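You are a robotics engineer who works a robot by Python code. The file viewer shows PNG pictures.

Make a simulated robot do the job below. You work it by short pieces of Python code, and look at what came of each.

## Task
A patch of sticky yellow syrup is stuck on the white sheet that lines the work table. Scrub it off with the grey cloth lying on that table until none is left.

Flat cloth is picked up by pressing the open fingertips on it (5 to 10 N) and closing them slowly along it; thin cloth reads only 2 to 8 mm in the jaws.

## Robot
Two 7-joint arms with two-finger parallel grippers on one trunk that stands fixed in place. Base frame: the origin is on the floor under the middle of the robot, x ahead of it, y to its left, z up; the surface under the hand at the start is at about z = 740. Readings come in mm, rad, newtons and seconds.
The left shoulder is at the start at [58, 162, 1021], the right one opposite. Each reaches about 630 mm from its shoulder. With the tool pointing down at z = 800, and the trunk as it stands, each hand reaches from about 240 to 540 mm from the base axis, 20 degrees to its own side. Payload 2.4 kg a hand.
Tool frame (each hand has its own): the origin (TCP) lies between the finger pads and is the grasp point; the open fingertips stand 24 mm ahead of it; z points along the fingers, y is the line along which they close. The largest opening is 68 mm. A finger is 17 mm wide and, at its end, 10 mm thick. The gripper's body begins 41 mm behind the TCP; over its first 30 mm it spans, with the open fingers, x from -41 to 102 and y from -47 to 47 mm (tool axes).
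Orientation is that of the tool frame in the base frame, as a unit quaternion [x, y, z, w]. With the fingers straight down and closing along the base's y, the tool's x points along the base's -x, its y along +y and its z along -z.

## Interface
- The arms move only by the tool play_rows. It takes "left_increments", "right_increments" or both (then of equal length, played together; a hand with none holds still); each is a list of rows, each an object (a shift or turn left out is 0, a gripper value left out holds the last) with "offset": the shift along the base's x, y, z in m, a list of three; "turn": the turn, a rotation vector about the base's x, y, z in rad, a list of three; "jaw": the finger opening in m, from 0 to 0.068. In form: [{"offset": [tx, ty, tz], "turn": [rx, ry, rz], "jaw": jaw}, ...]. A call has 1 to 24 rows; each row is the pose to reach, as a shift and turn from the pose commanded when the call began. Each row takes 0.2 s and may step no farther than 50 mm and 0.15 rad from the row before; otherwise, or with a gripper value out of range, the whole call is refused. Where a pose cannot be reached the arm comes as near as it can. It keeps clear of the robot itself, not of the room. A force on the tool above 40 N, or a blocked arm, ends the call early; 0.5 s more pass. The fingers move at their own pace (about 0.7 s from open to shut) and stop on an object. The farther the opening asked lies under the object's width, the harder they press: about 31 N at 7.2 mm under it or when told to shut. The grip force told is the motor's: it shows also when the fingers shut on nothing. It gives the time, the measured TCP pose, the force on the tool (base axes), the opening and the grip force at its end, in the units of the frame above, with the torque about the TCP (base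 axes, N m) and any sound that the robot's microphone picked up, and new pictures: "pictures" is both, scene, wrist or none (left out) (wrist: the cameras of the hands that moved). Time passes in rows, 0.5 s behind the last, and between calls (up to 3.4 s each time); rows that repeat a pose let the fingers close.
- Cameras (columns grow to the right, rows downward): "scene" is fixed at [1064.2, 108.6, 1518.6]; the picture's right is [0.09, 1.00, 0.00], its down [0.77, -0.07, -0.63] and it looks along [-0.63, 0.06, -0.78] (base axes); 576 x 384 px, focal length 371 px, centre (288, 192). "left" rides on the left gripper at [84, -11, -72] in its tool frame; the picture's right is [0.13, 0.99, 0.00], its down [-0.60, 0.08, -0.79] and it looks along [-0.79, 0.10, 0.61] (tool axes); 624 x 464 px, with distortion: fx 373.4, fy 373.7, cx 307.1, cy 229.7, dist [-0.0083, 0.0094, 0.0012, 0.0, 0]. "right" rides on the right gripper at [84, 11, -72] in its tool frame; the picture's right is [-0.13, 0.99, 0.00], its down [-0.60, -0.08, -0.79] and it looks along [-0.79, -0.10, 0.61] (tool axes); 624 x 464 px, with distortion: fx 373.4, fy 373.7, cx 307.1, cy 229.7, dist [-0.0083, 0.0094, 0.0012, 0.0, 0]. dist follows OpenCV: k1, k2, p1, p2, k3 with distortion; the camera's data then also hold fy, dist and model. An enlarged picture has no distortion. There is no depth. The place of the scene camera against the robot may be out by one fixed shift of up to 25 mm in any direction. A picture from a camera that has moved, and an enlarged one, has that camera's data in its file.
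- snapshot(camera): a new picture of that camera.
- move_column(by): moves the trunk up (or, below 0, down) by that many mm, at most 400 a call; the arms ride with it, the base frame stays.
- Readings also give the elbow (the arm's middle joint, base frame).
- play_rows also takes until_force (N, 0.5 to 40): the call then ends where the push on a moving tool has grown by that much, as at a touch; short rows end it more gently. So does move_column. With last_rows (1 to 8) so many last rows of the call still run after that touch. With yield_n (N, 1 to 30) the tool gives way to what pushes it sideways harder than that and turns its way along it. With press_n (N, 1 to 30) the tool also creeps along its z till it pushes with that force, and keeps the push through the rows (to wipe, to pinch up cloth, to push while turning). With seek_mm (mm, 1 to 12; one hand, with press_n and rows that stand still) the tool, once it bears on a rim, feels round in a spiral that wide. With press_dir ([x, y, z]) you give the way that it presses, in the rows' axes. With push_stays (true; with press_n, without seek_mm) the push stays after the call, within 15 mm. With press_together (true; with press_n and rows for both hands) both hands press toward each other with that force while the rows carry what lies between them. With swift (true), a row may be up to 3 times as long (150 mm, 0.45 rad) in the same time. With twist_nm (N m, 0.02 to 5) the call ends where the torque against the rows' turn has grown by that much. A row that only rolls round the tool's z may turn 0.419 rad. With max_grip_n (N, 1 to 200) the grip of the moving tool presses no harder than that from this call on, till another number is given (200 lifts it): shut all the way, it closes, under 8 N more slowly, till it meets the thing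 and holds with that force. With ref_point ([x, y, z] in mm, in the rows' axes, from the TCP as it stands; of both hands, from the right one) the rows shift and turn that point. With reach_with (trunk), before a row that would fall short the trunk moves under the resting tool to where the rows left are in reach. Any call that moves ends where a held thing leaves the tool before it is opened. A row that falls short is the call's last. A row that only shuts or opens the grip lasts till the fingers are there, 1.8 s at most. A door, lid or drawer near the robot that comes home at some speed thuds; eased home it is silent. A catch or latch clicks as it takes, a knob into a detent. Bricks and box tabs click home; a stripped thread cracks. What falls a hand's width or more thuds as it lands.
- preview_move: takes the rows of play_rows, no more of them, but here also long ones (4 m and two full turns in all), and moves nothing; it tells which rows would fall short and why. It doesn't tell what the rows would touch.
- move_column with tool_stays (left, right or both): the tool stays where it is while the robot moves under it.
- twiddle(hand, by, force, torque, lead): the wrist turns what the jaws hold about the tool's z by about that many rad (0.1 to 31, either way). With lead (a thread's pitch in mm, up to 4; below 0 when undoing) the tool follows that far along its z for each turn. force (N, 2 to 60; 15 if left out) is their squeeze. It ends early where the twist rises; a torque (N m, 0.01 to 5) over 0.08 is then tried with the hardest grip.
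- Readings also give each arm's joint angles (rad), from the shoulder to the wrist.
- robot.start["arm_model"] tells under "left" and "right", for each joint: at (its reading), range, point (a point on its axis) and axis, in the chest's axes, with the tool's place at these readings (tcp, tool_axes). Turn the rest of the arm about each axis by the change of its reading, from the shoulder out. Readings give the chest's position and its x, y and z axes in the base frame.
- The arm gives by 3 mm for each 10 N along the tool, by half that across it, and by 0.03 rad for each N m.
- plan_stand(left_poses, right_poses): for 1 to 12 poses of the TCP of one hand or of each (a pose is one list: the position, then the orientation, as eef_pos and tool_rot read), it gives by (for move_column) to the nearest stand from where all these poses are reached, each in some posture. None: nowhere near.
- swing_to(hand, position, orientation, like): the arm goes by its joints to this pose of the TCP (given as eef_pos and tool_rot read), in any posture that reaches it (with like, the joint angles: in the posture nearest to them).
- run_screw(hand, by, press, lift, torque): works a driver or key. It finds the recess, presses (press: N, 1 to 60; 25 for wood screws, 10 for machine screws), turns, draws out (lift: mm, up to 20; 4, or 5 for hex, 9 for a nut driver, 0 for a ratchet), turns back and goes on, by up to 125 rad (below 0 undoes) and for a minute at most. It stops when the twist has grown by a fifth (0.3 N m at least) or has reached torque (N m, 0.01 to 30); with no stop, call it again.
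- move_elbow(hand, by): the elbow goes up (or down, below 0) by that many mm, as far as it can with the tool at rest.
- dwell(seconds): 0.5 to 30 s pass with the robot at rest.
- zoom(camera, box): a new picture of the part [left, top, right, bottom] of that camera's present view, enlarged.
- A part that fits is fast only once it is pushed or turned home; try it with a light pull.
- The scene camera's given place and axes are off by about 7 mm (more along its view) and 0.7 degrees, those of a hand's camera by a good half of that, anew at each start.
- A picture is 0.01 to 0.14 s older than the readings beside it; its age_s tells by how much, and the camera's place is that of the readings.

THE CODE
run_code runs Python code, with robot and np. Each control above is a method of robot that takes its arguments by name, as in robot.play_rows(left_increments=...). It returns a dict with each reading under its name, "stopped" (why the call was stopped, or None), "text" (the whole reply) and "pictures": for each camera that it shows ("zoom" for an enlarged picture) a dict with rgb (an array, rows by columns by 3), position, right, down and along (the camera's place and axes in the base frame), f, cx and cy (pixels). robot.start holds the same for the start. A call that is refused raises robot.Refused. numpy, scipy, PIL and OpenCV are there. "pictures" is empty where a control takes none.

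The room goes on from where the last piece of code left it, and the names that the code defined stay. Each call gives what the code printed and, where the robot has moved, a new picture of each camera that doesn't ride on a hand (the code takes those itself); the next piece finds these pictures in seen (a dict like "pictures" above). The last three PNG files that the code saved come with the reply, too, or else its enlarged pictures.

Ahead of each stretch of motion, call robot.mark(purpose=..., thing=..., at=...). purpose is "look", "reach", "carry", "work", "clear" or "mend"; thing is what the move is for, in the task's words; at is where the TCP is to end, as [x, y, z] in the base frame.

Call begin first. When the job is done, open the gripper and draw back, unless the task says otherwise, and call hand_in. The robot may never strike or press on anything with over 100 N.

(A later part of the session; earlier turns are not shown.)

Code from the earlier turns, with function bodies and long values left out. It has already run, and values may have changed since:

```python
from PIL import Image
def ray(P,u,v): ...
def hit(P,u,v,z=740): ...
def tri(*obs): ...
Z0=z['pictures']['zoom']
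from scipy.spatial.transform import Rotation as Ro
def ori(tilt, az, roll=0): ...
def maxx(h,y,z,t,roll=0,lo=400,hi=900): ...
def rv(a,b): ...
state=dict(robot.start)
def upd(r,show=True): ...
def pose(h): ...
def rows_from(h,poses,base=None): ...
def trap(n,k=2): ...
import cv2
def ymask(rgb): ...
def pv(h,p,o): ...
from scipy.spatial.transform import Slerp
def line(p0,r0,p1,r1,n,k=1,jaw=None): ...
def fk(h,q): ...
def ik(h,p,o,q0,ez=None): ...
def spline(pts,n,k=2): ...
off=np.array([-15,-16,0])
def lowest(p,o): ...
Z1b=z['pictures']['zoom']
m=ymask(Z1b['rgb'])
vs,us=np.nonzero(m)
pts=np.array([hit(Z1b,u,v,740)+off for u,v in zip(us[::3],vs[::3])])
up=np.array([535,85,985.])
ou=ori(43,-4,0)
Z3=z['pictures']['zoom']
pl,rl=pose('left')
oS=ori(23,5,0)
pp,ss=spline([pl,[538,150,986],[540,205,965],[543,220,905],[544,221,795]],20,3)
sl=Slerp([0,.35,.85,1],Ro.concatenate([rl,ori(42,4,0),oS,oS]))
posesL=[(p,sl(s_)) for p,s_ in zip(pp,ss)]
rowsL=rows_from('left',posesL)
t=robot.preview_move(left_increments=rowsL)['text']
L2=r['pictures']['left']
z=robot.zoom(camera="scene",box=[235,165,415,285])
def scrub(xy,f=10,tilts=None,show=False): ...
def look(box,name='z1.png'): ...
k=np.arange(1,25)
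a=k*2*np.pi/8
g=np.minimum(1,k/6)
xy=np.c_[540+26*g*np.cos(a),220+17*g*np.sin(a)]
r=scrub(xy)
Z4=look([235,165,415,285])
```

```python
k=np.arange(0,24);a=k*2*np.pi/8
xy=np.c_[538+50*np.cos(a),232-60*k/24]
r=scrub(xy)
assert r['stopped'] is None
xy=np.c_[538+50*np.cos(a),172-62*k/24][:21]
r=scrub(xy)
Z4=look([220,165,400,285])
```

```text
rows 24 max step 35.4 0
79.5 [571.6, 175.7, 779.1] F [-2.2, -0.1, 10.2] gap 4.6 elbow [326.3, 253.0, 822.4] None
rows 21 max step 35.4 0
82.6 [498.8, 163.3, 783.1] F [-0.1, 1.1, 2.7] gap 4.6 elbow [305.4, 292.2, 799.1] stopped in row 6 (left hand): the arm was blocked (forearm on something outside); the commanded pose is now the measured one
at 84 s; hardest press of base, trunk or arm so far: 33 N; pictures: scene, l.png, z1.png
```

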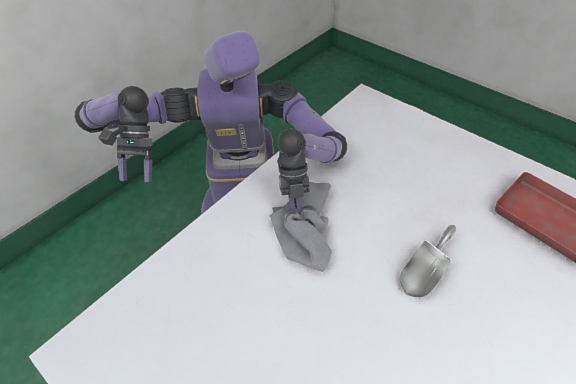

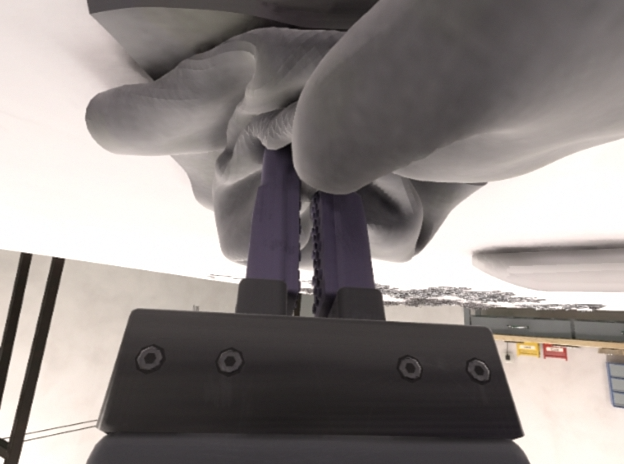

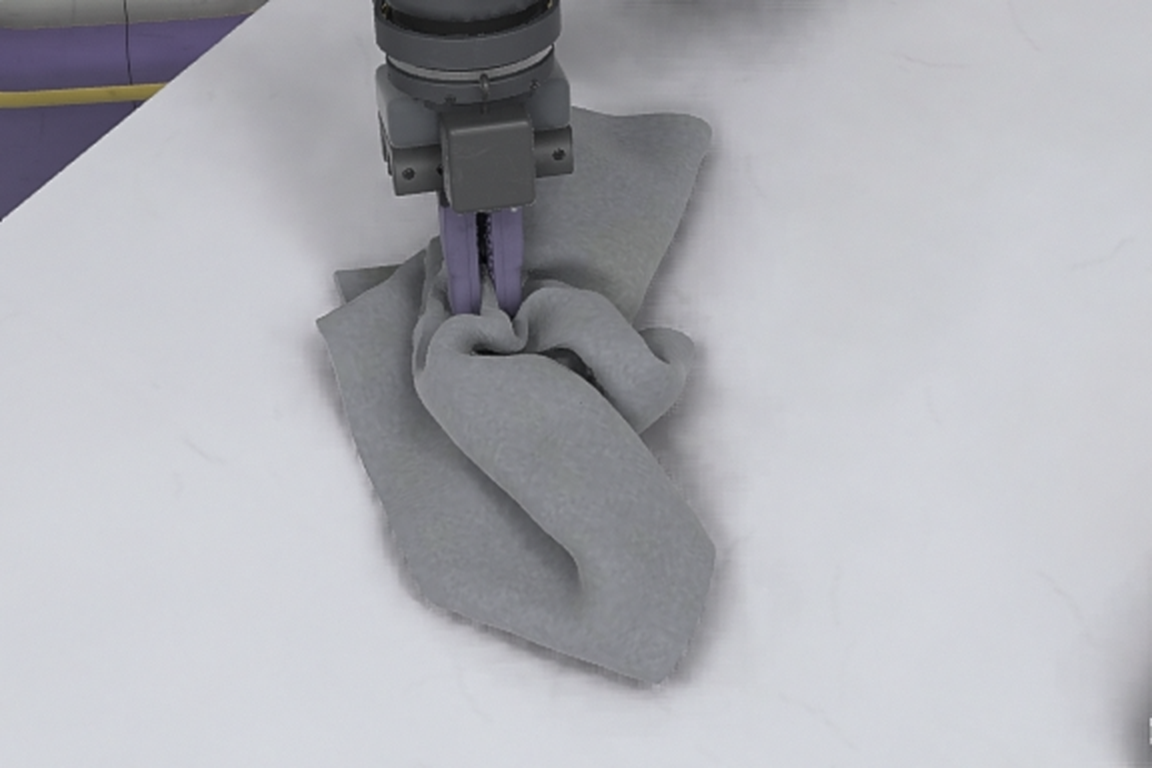

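```python
robot.mark(purpose="mend",thing="sticky yellow syrup",at=list(state['left_eef_pos']))
r=upd(robot.move_elbow(hand='left',by=120))
```

```text
t: 85.4
left_eef_pos: [499.2, 163.5, 783.5]
left_tool_rot: [-0.041, 0.977, 0.006, 0.21]
left_wrist_force: [1.0, 0.4, 2.0]
left_moment: [0.0, 0.0, -0.04]
left_finger_gap: 4.6
left_gripper_force: 31.0
left_joint angles: [2.519, 0.771, -1.906, 1.698, 1.648, -1.365, 0.979]
left_elbow: [264.2, 310.1, 913.5]
right_eef_pos: [430.3, -216.0, 869.6]
right_tool_rot: [0.936, -0.081, 0.34, 0.029]
right_wrist_force: [0.4, 0.5, 0.9]
right_moment: [0.01, -0.02, -0.01]
right_finger_gap: 50.3
right_gripper_force: 0.0
right_joint angles: [2.363, 1.073, -1.257, 2.049, -1.7, 1.796, 1.073]
right_elbow: [222.1, -360.5, 884.2]
the left forearm leant on something, up to 9 N
trunk travel left (down, up): [-36.0, 813.0]
chest position: [90.9, -0.8, 823.2]
chest axes: [[0.9374, 0.0002, -0.3483], [0.0, 1.0, 0.0005], [0.3483, -0.0005, 0.9374]]
hardest press of base, trunk or arm so far: 33 N
stops so far: 2, the hardest at 51 N
at 86 s; hardest press of base, trunk or arm so far: 33 N; pictures: scene
```

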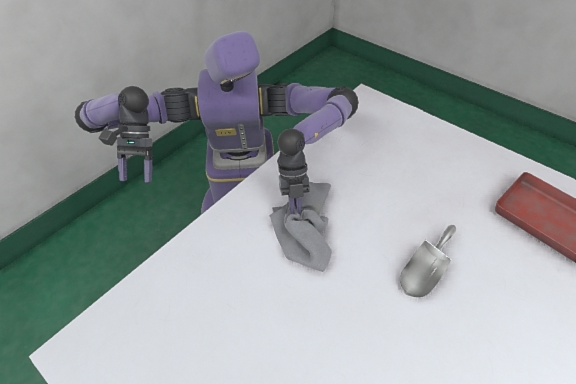

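```python
k=np.arange(0,13);a=np.pi+k*2*np.pi/8
xy=np.c_[544+46*np.cos(a),163-27*k/12]
r=scrub(xy);print(r['left_joint angles'])
assert r['stopped'] is None
q,e,el=ik('left',np.array([498,120,778.]),pose('left')[1],np.array(r['left_joint angles']));print('elbow at near end',el)
if el[2]>850:
    k=np.arange(1,13);a=k*2*np.pi/8
    xy=np.c_[544+46*np.cos(a),136-27*k/12]
    r=scrub(xy)
Z4=look([220,165,400,285])
```

```text
rows 13 max step 32.6 0
89.1 [588.7, 136.1, 778.2] F [-2.1, -0.5, 9.6] gap 4.6 elbow [324.9, 231.3, 896.5] None
[2.286, 0.398, -1.775, 0.997, 1.625, -1.365, 0.679]
elbow at near end [288. 285. 908.]
rows 12 max step 32.6 0
92.6 [499.1, 109.1, 778.9] F [1.8, 0.1, 9.6] gap 4.6 elbow [291.2, 284.2, 901.6] None
at 93 s; hardest press of base, trunk or arm so far: 33 N; pictures: scene, l.png, z1.png
```

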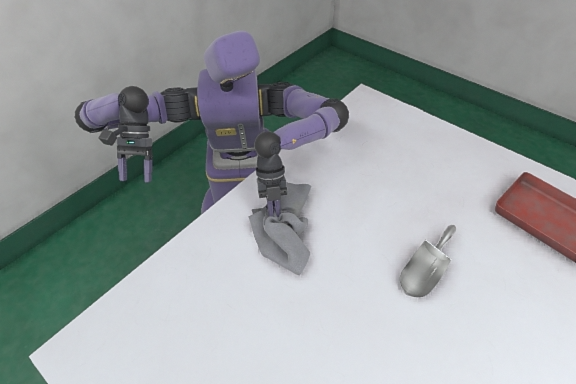

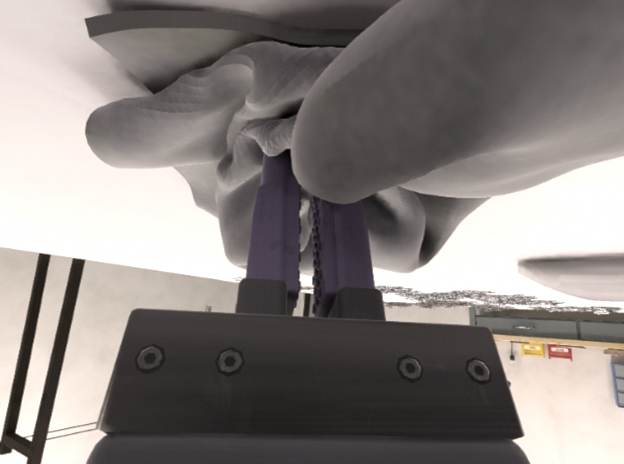

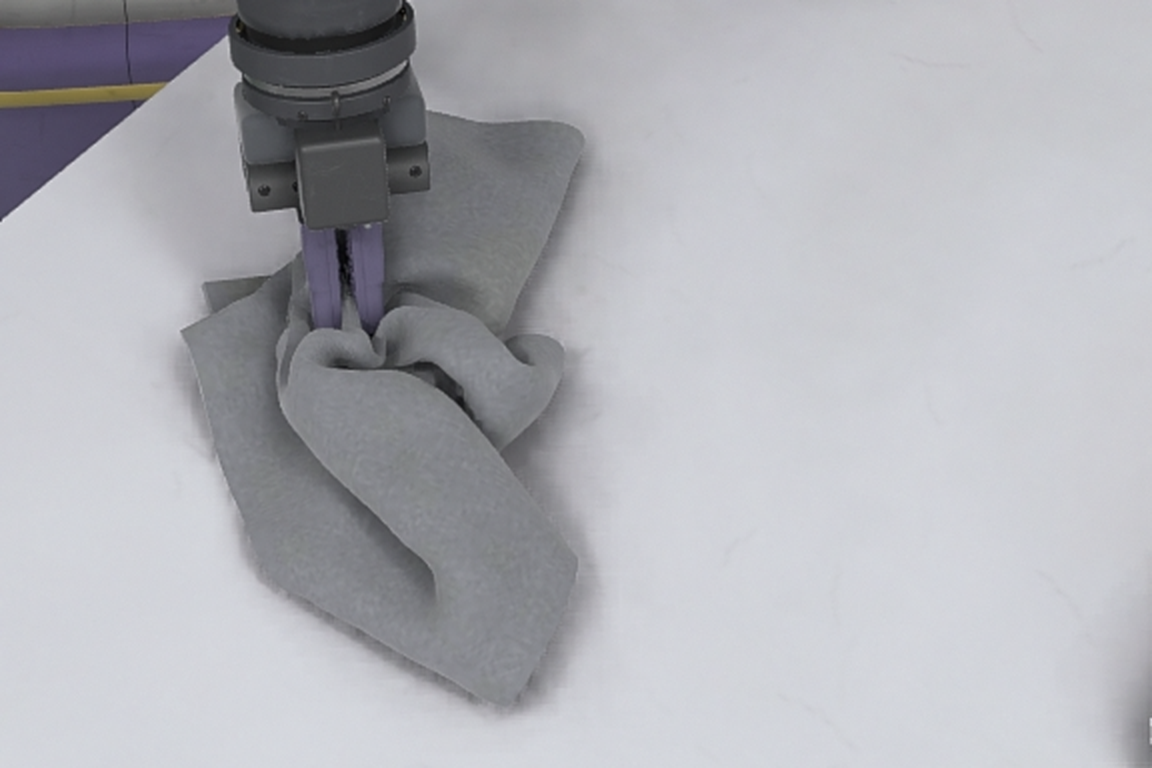

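```python
def avgzoom(cam,box,n=4):
    Zs=[robot.zoom(camera=cam,box=box)['pictures']['zoom'] for _ in range(n)]
    Z=dict(Zs[0]);Z['rgb']=np.mean([z['rgb'].astype(float) for z in Zs],0);return Z
def mosaic(x0,y0,nx,ny,n=1):
    rows=[]
    for j in range(ny):
        rows.append(np.hstack([avgzoom('scene',[x0+96*i,y0+64*j,x0+96*(i+1),y0+64*(j+1)],n)['rgb'] for i in range(nx)]))
    return np.vstack(rows)
def yel(a): return (a[...,0]+a[...,1])/2-a[...,2]
M0=mosaic(205,175,2,2)
Image.fromarray(np.clip((M0-150)*3,0,255).astype(np.uint8)).save('m0.png')
pl,rl=pose('left')
up=np.array([560,-22,985.]);ou=ori(53,-20,0)
pp,ss=spline([pl,[502,107,860],[512,92,950],[535,40,982],up],18,3)
sl=Slerp([0,.55,1],Ro.concatenate([rl,ori(42,-4,0),ou]))
posesL=[(p,sl(s_)) for p,s_ in zip(pp,ss)]
q=np.array(state['left_joint angles']);els=[]
for p,o in posesL:
    q,e,el=ik('left',p,o,q);els.append(el[2])
rowsL=rows_from('left',posesL);t=robot.preview_move(left_increments=rowsL)['text'];print(t,min(els))
assert 'every row' in t and min(els)>850
robot.mark(purpose="carry",thing="grey cloth",at=up.tolist())
r=upd(robot.play_rows(left_increments=rowsL))
M1=mosaic(205,175,2,2,2)
Image.fromarray(np.clip((M1-150)*3,0,255).astype(np.uint8)).save('m1.png')
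Image.fromarray(M1.astype(np.uint8)).save('m2.png')
```

```text
rows 18 max step 22.7 0.05
every row is in reach 901.0
t: 97.2
left_eef_pos: [559.2, -22.1, 981.9]
left_tool_rot: [0.157, 0.882, -0.075, 0.438]
left_wrist_force: [-0.4, -0.1, -0.9]
left_moment: [0.02, 0.01, 0.08]
left_finger_gap: 4.6
left_gripper_force: 30.8
left_joint angles: [2.56, 0.075, -1.44, 0.824, 1.513, -1.297, 0.485]
left_elbow: [292.6, 155.1, 959.3]
right_eef_pos: [430.3, -216.2, 869.3]
right_tool_rot: [0.936, -0.08, 0.34, 0.029]
right_wrist_force: [-0.3, -0.3, 0.3]
right_moment: [0.03, -0.03, -0.01]
right_finger_gap: 50.3
right_gripper_force: 0.0
right_joint angles: [2.365, 1.072, -1.257, 2.053, -1.7, 1.798, 1.077]
right_elbow: [222.1, -360.5, 884.2]
left joints allow a turn about the tool's z of: [3.316, -2.443]
trunk travel left (down, up): [-36.0, 813.0]
chest position: [90.0, -1.8, 823.6]
chest axes: [[0.9371, 0.0005, -0.349], [0.0, 1.0, 0.0014], [0.349, -0.0013, 0.9371]]
hardest press of base, trunk or arm so far: 33 N
stops so far: 2, the hardest at 51 N
at 99 s; hardest press of base, trunk or arm so far: 33 N; pictures: scene, m0.png, m1.png, m2.png
```

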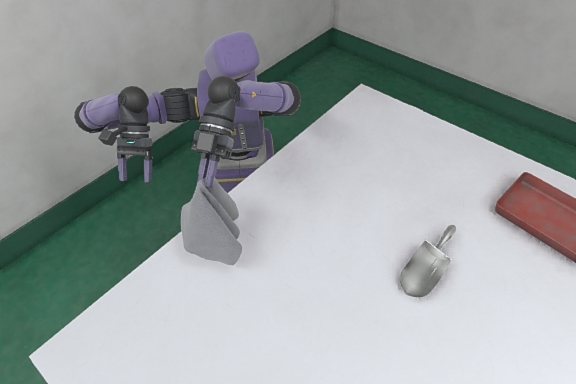

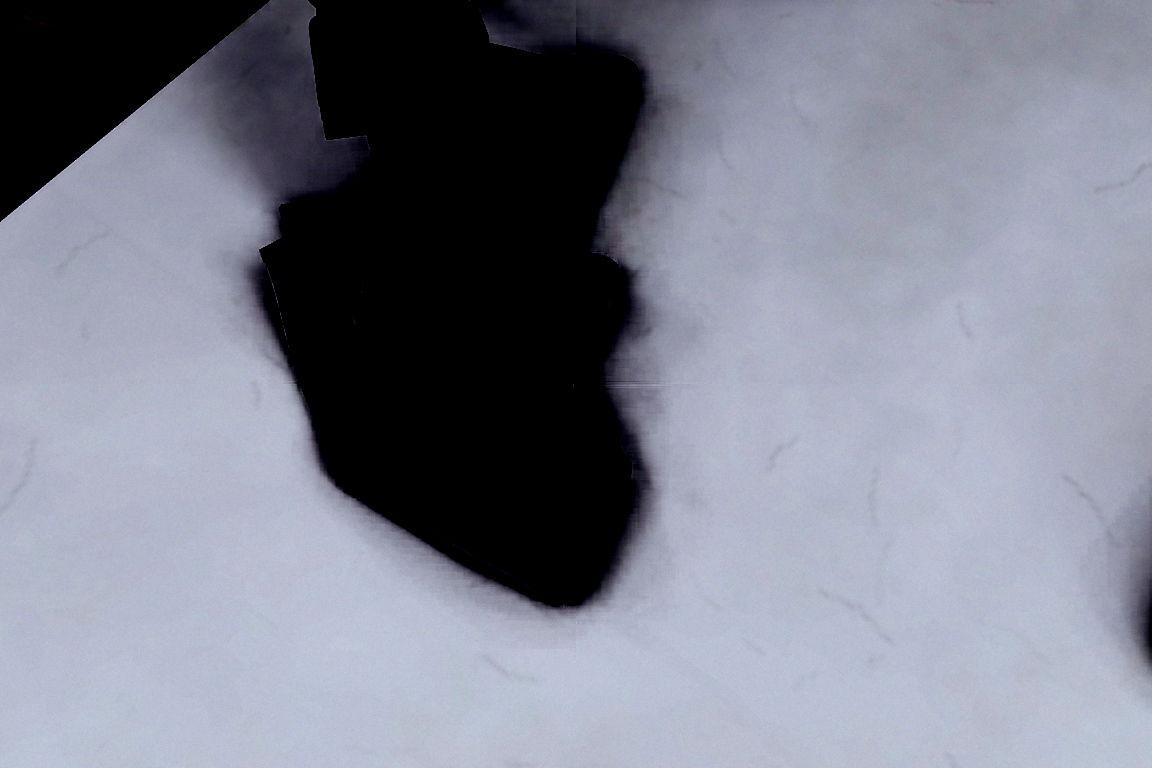

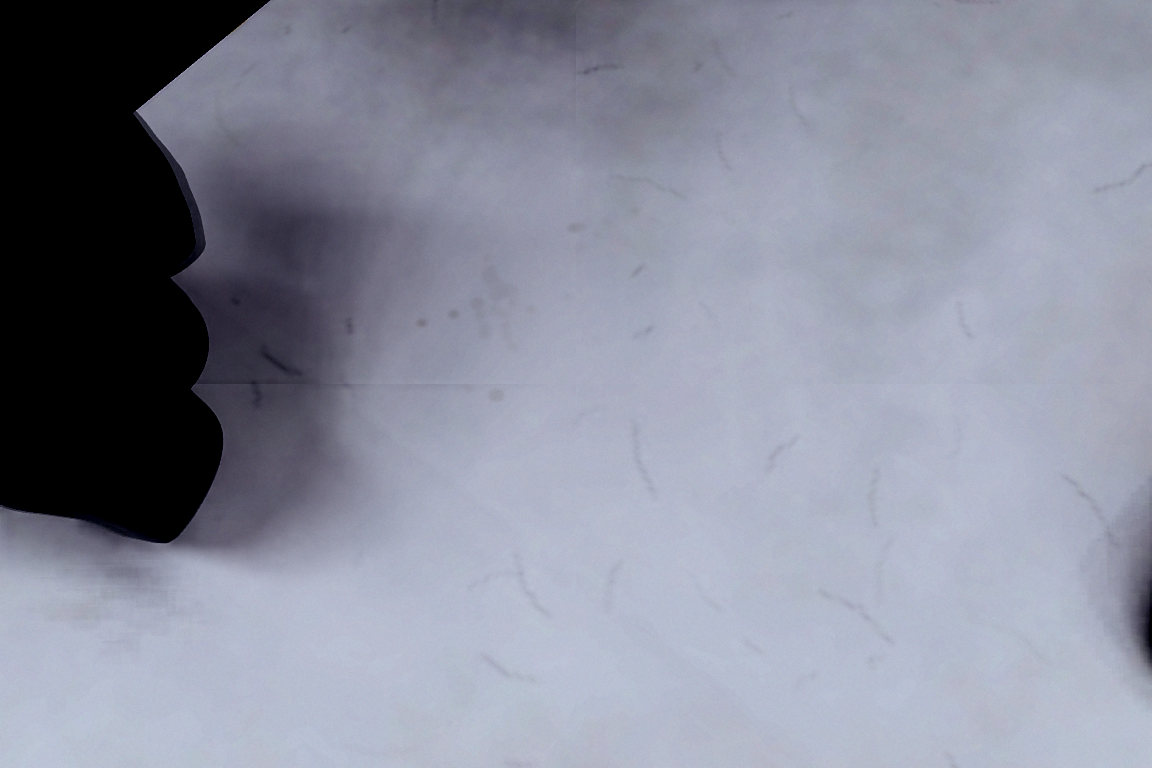

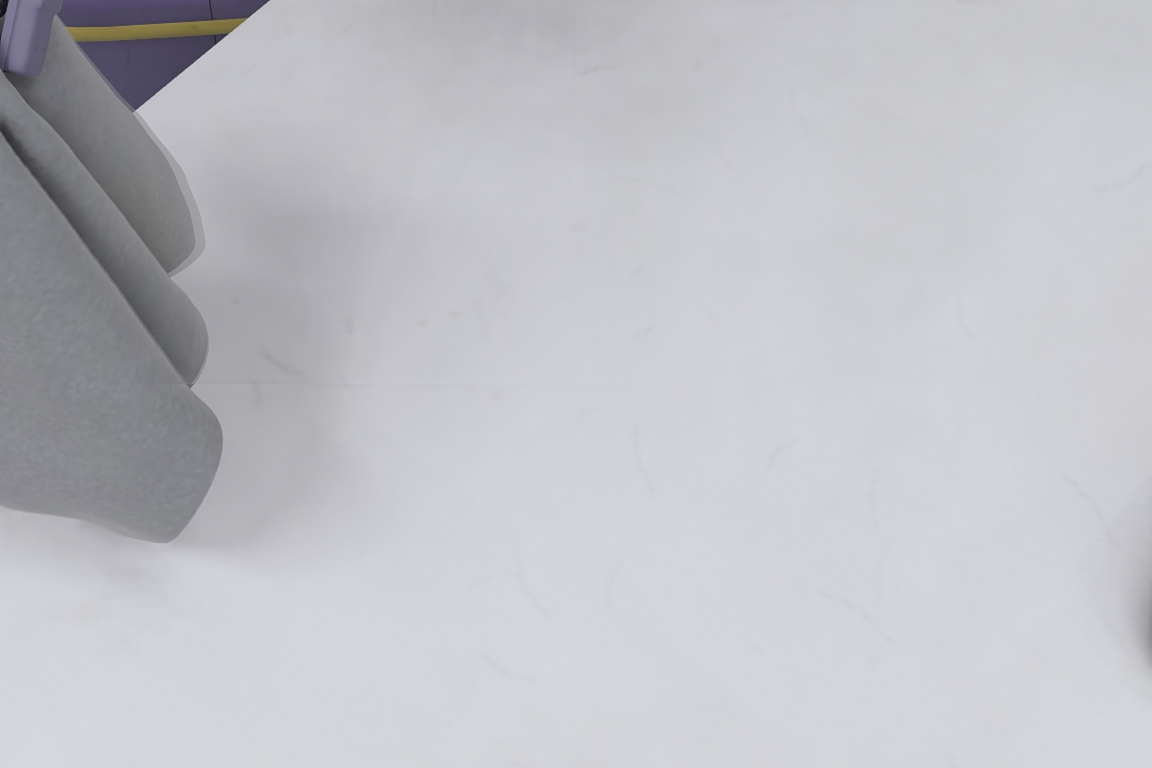

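```python
from scipy.ndimage import gaussian_filter as gf, median_filter
Zn=avgzoom('scene',[250,207,346,271],4)
def hp(a,g=12):
    a=a.astype(float);b=np.dstack([cv2.medianBlur(np.clip(a[...,c],0,255).astype(np.uint8),51) for c in range(3)]).astype(float)
    b=gf(b,(6,6,0))
    return gf(a,(0.8,0.8,0))-b
h0,h1,h2=hp(Z0['rgb']),hp(M1[192:576,270:846]),hp(Zn['rgb'])
im=np.vstack([np.hstack([h0,h1]),np.hstack([h2,np.dstack([yel(h2)*2]*3)])])
Image.fromarray(np.clip(150+im*12,0,255).astype(np.uint8)).save('cmp.png')
for u,v in [(420,322),(453,314),(492,290),(496,395),(575,228),(480,320)]:
    uu,vv=u-270,v-192
    print((hit(Zn,uu,vv,740)+off).round(),h1[vv-2:vv+3,uu-2:uu+3].mean((0,1)).round(1),h2[vv-2:vv+3,uu-2:uu+3].mean((0,1)).round(1))
print(robot.snapshot(camera='scene')['text'][:60])
```

```text
[537. 109. 740.] [-4.5 -5.6 -7.2] [-4.3 -5.1 -6.8]
[535. 123. 740.] [-4.7 -4.8 -6.7] [-3.9 -4.3 -5.4]
[524. 140. 740.] [-0.9 -0.8 -1.3] [-0.5 -0.5 -1.3]
[575. 137. 740.] [-3.5 -4.  -5.3] [-3.3 -4.1 -4.8]
[496. 178. 740.] [-3.4 -4.3 -5.2] [-3.3 -3.6 -4.7]
[539. 133. 740.] [-0.8 -0.7 -0.9] [-0.2 -0.4 -0.6]
taken
at 99 s; hardest press of base, trunk or arm so far: 33 N; pictures: cmp.png
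```

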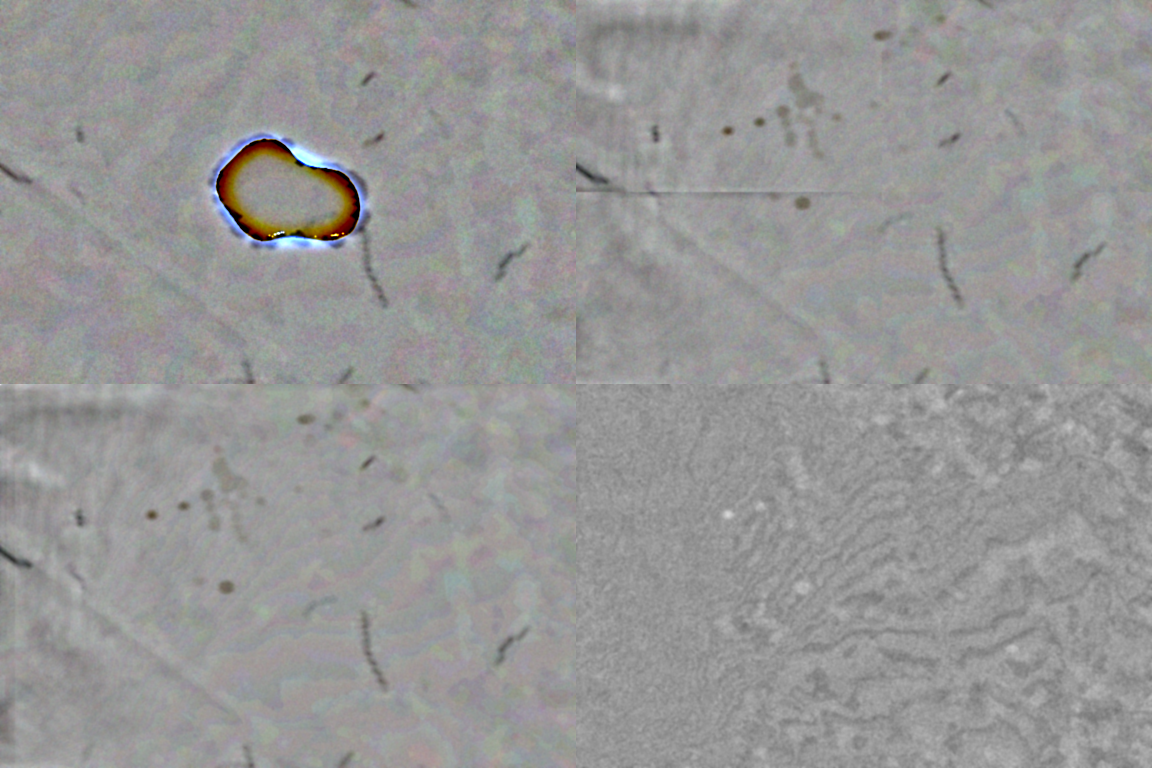

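```python
robot.mark(purpose="look",thing="sticky yellow syrup",at=list(state['left_eef_pos']))
r=upd(robot.dwell(seconds=6),False)
Zm=avgzoom('scene',[250,207,346,271],4);h3=hp(Zm['rgb'])
Image.fromarray(np.clip(150+np.hstack([h2,h3])*12,0,255).astype(np.uint8)).save('cmp.png')
for u,v in [(420,322),(453,314),(498,290),(496,395),(575,228),(477,304)]:
    uu,vv=u-270,v-192
    print((hit(Zn,uu,vv,740)+off).round(),h2[vv-2:vv+3,uu-2:uu+3].mean((0,1)).round(1),h3[vv-2:vv+3,uu-2:uu+3].mean((0,1)).round(1))
```

```text
[537. 109. 740.] [-4.3 -5.1 -6.8] [-2.4 -2.5 -3.7]
[535. 123. 740.] [-3.9 -4.3 -5.4] [-2.2 -2.2 -2.8]
[524. 142. 740.] [-0.6 -1.1 -1.5] [ 0.2  0.3 -0.3]
[575. 137. 740.] [-3.3 -4.1 -4.8] [-1.6 -2.2 -2.7]
[496. 178. 740.] [-3.3 -3.6 -4.7] [-1.3 -1.7 -2.1]
[531. 133. 740.] [-1.9 -2.  -2.4] [-0.3 -0.5 -0.7]
at 105 s; hardest press of base, trunk or arm so far: 33 N; pictures: scene, cmp.png
```

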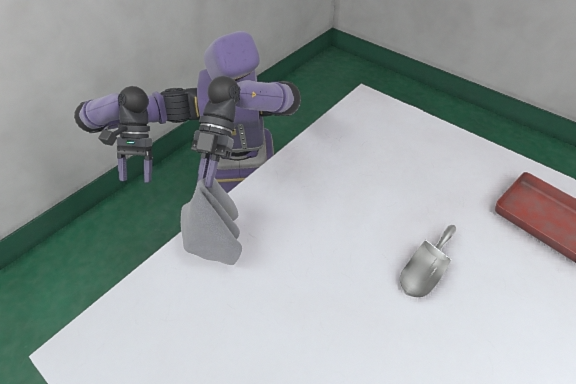

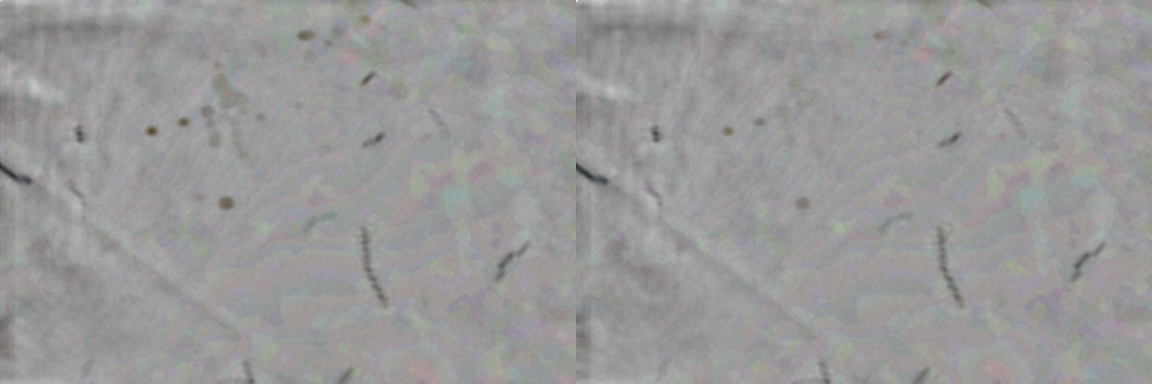

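```python
M2=mosaic(190,140,3,3,1)
hM=hp(M2);Y=yel(hM)
white=cv2.erode((cv2.medianBlur(M2.astype(np.uint8),51).min(2)>150).astype(np.uint8),np.ones((41,41),np.uint8))>0
n,lab,st,cen=cv2.connectedComponentsWithStats(((Y>5)&white).astype(np.uint8))
spots=[((cen[i]/6+[190,140]).round().tolist(),int(st[i,4])) for i in range(1,n)];print('yellow spots',spots)
Image.fromarray(M2.astype(np.uint8)).save('m2.png')
pl,rl=pose('left')
dn=np.array([593,-2,790.]);od=ori(30,-18,0)
pp,ss=spline([pl,[578,-10,890],dn],13,3)
sl=Slerp([0,1],Ro.concatenate([rl,od]))
posesL=[(p,sl(s_)) for p,s_ in zip(pp,ss)]
q=np.array(state['left_joint angles']);els=[]
for p,o in posesL:
    q,e,el=ik('left',p,o,q);els.append(el[2])
rowsL=rows_from('left',posesL);t=robot.preview_move(left_increments=rowsL)['text'];print(t,els,q,lowest(dn,od))
if not [s_ for s_ in spots if s_[0][0]<395] and 'every row' in t and min(els)>835:
    robot.mark(purpose="carry",thing="grey cloth",at=dn.tolist())
    r=upd(robot.play_rows(left_increments=rowsL))
```

```text
yellow spots [([450.0, 260.0], 15)]
rows 13 max step 19.6 0.04
every row is in reach [np.float64(960.0), np.float64(957.0), np.float64(951.0), np.float64(944.0), np.float64(937.0), np.float64(929.0), np.float64(922.0), np.float64(913.0), np.float64(905.0), np.float64(897.0), np.float64(890.0), np.float64(886.0), np.float64(883.0)] [ 2.2   0.06 -1.56  0.76  1.54 -1.3   0.41] (765, 775)
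t: 108.0
left_eef_pos: [595.0, -1.7, 788.8]
left_tool_rot: [0.147, 0.954, -0.042, 0.256]
left_wrist_force: [0.2, -0.4, 3.9]
left_moment: [0.01, -0.05, 0.01]
left_finger_gap: 4.6
left_gripper_force: 31.2
left_joint angles: [2.197, 0.072, -1.55, 0.798, 1.52, -1.307, 0.445]
left_elbow: [334.9, 153.6, 883.7]
right_eef_pos: [430.1, -216.3, 869.3]
right_tool_rot: [0.936, -0.08, 0.34, 0.029]
right_wrist_force: [-0.7, -0.9, -0.4]
right_moment: [-0.01, -0.04, 0.02]
right_finger_gap: 50.3
right_gripper_force: 0.0
right_joint angles: [2.363, 1.072, -1.257, 2.053, -1.7, 1.798, 1.077]
right_elbow: [222.1, -360.5, 884.2]
left joints allow a turn about the tool's z of: [3.316, -2.618]
trunk travel left (down, up): [-36.0, 813.0]
chest position: [89.6, -1.9, 823.9]
chest axes: [[0.9373, 0.0005, -0.3485], [0.0001, 1.0, 0.0016], [0.3485, -0.0015, 0.9373]]
hardest press of base, trunk or arm so far: 33 N
stops so far: 2, the hardest at 51 N
at 108 s; hardest press of base, trunk or arm so far: 33 N; pictures: scene, m2.png
```

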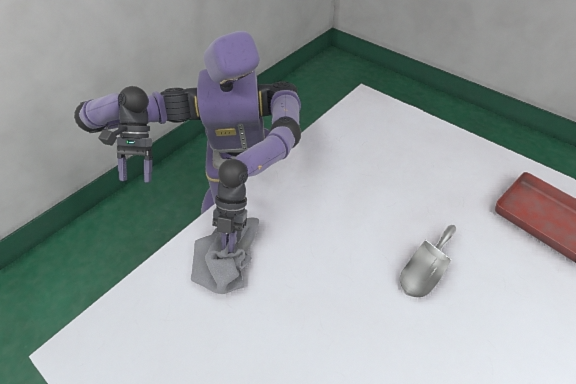

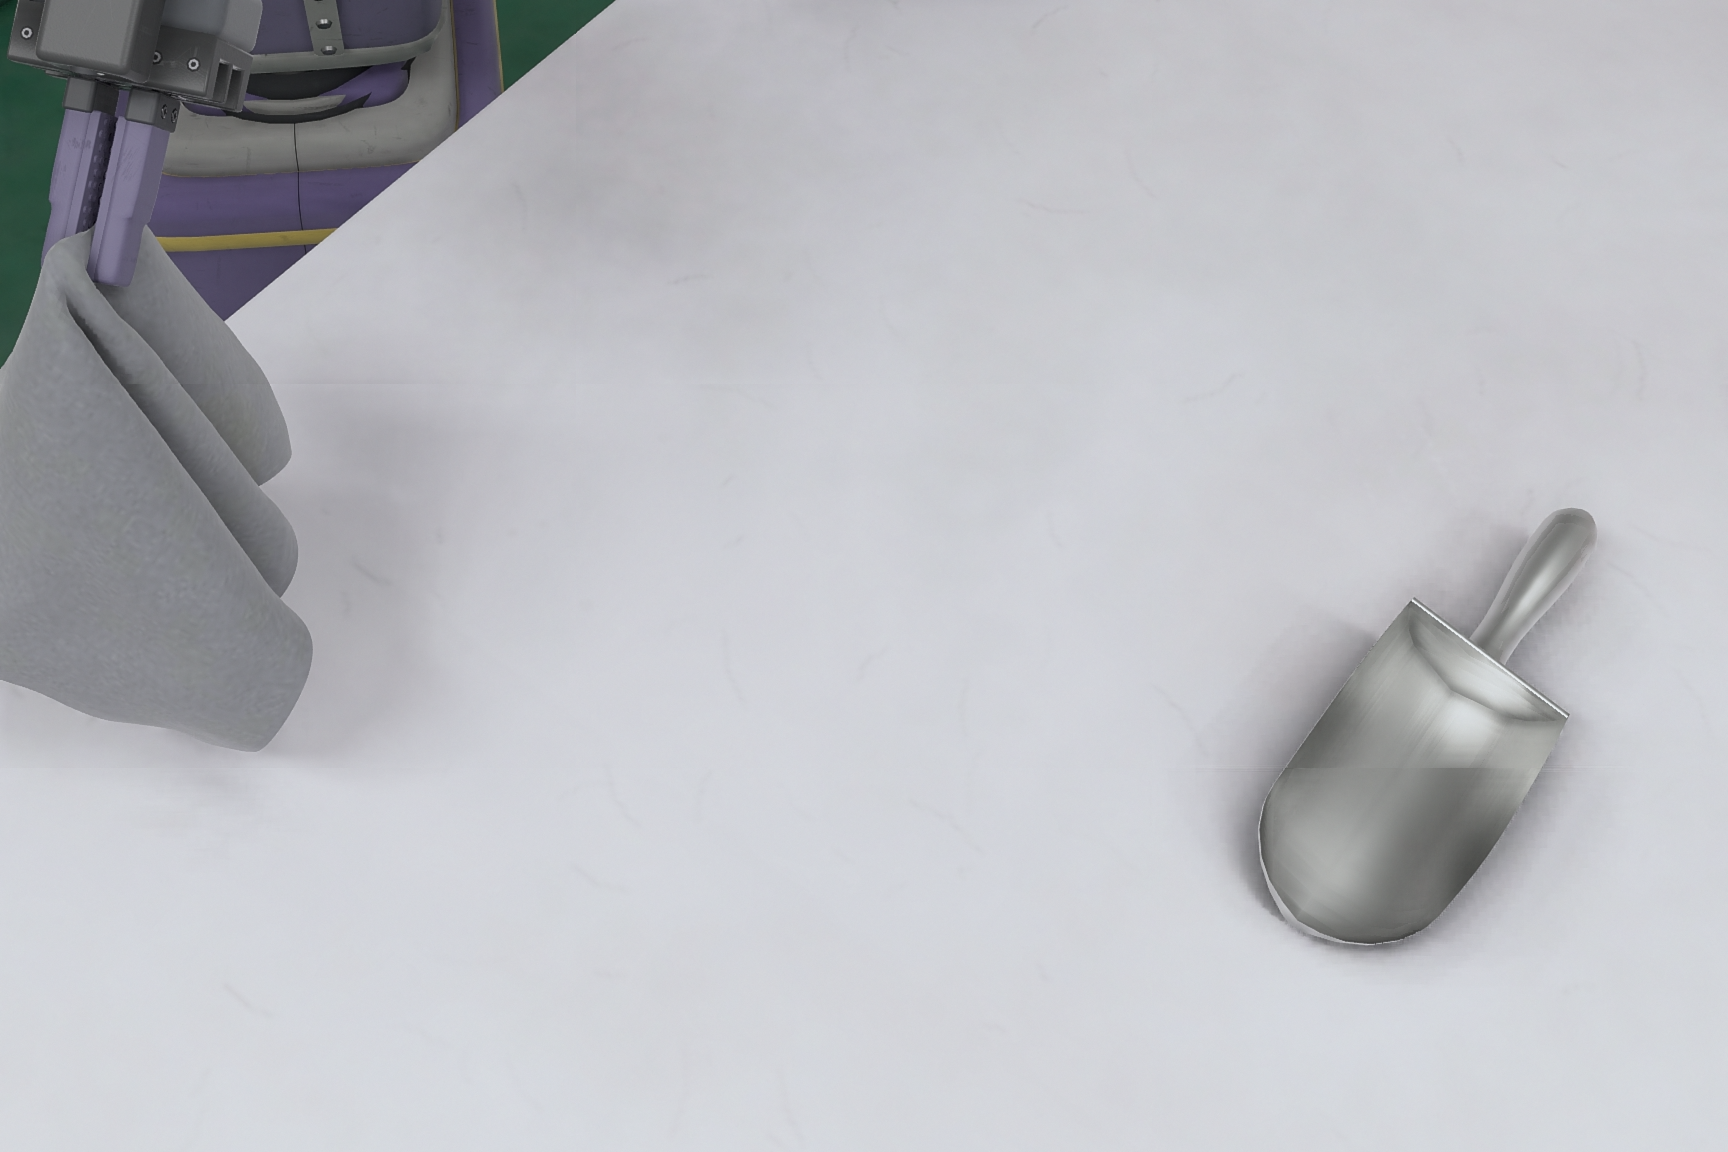

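```python
pl,rl=pose('left')
end=np.array([450,130,890.]);oe=ori(30,-5,0)
pp,ss=spline([pl,pl+[-8,3,35],[560,20,870],end],12,2)
sl=Slerp([0,1],Ro.concatenate([rl,oe]))
posesL=[(pl,rl,0.025),(pl+[0,0,2],rl,0.04),(pl+[0,0,4],rl,0.045)]+[(p,sl(s_),0.045 if i<3 else 0.068) for i,(p,s_) in enumerate(zip(pp,ss))]
q=np.array(state['left_joint angles']);els=[]
for p,o,j in posesL:
    q,e,el=ik('left',p,o,q);els.append(el[2])
rowsL=rows_from('left',posesL);t=robot.preview_move(left_increments=rowsL)['text'];print(t,min(els),q)
assert 'every row' in t and min(els)>850
robot.mark(purpose="clear",thing="grey cloth",at=end.tolist())
r=upd(robot.play_rows(left_increments=rowsL,pictures="wrist"))
Image.fromarray(r['pictures']['left']['rgb']).save('l.png')
M3=mosaic(175,180,2,2,1);Image.fromarray(M3.astype(np.uint8)).save('m2.png')
Zm=avgzoom('scene',[250,207,346,271],3)
Image.fromarray(np.clip(150+np.hstack([h0,hp(Zm['rgb'])])*12,0,255).astype(np.uint8)).save('cmp.png')
```

```text
rows 15 max step 28.8 0.022
every row is in reach 882.0 [ 2.51  0.75 -1.44  1.72  1.67 -1.7   0.9 ]
t: 112.9
left_eef_pos: [448.6, 131.2, 890.2]
left_tool_rot: [0.044, 0.965, -0.011, 0.257]
left_wrist_force: [-1.1, 0.4, -0.2]
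left_moment: [-0.03, 0.03, -0.02]
left_finger_gap: 67.9
left_gripper_force: 0.1
left_joint angles: [2.52, 0.749, -1.419, 1.733, 1.681, -1.723, 0.92]
left_elbow: [258.2, 304.9, 929.9]
right_eef_pos: [430.3, -215.7, 869.3]
right_tool_rot: [0.936, -0.08, 0.34, 0.029]
right_wrist_force: [1.6, 0.6, -0.3]
right_moment: [-0.02, 0.01, -0.04]
right_finger_gap: 50.3
right_gripper_force: 0.1
right_joint angles: [2.365, 1.072, -1.257, 2.051, -1.7, 1.798, 1.075]
right_elbow: [222.1, -360.5, 884.2]
left joints allow a turn about the tool's z of: [3.84, -2.094]
trunk travel left (down, up): [-37.0, 813.0]
chest position: [89.3, -0.8, 822.4]
chest axes: [[0.9371, 0.0002, -0.349], [0.0, 1.0, 0.0004], [0.349, -0.0004, 0.9371]]
hardest press of base, trunk or arm so far: 33 N
stops so far: 2, the hardest at 51 N
at 113 s; hardest press of base, trunk or arm so far: 33 N; pictures: scene, l.png, m2.png, cmp.png
```

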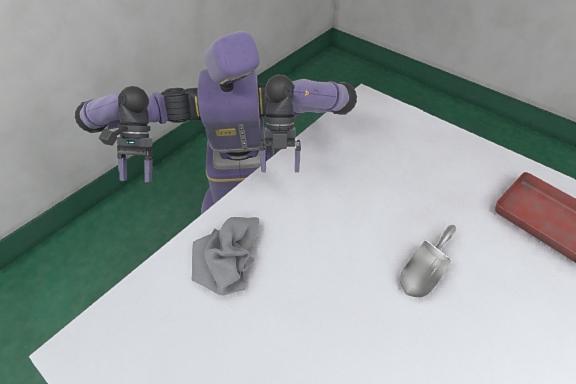

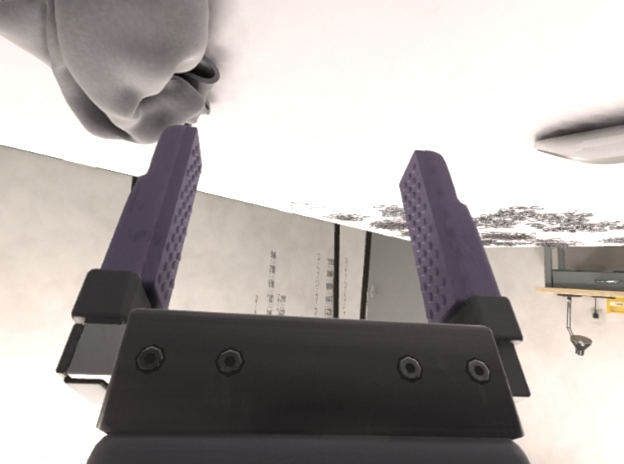

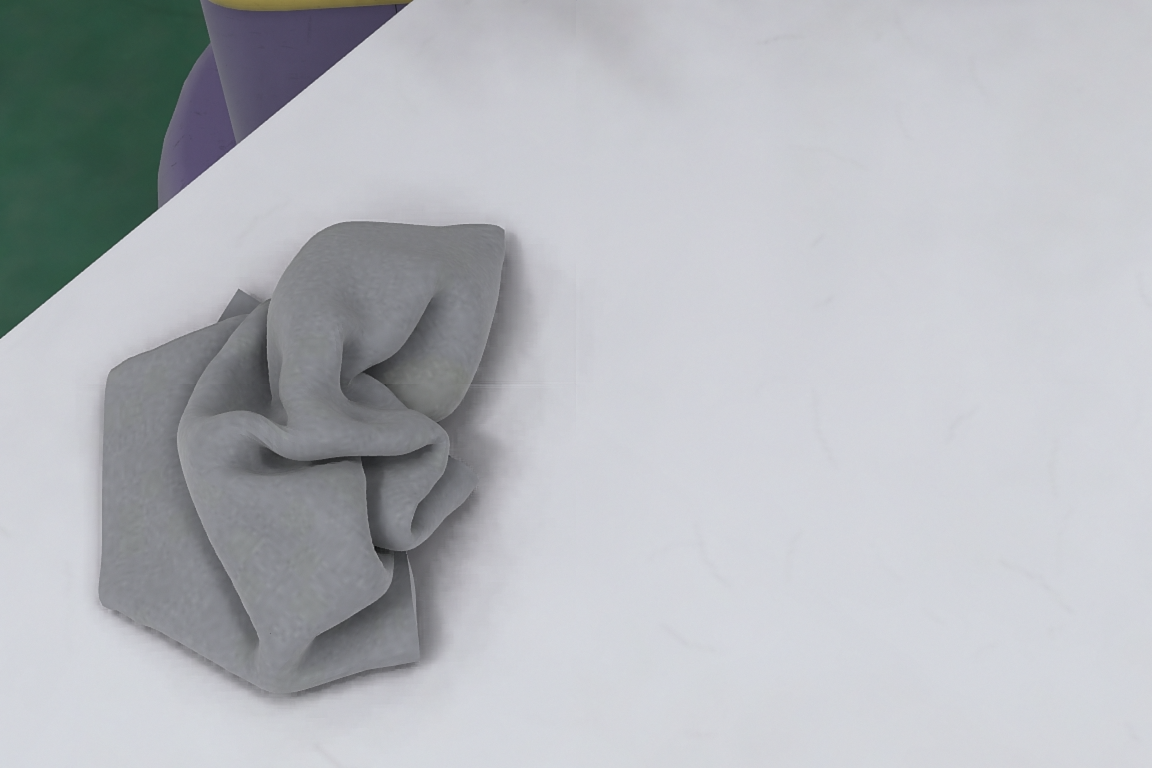

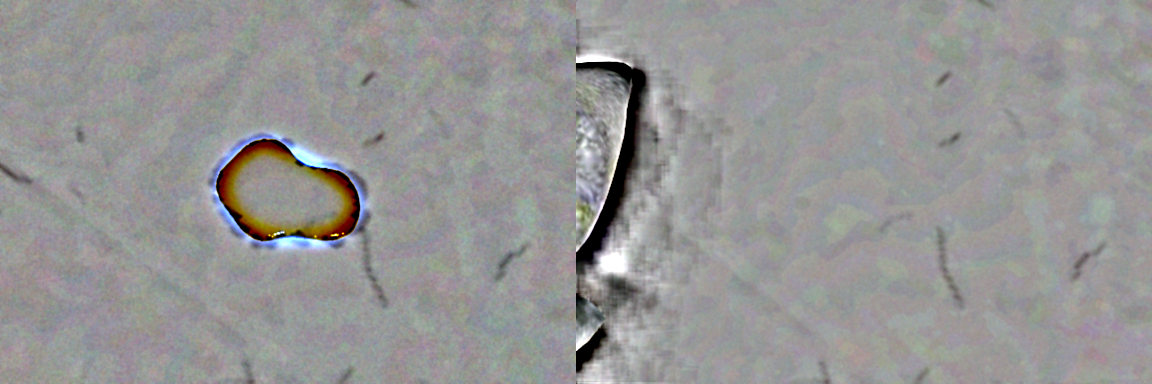

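Request:
hand_in()

```text
Handed in.
```

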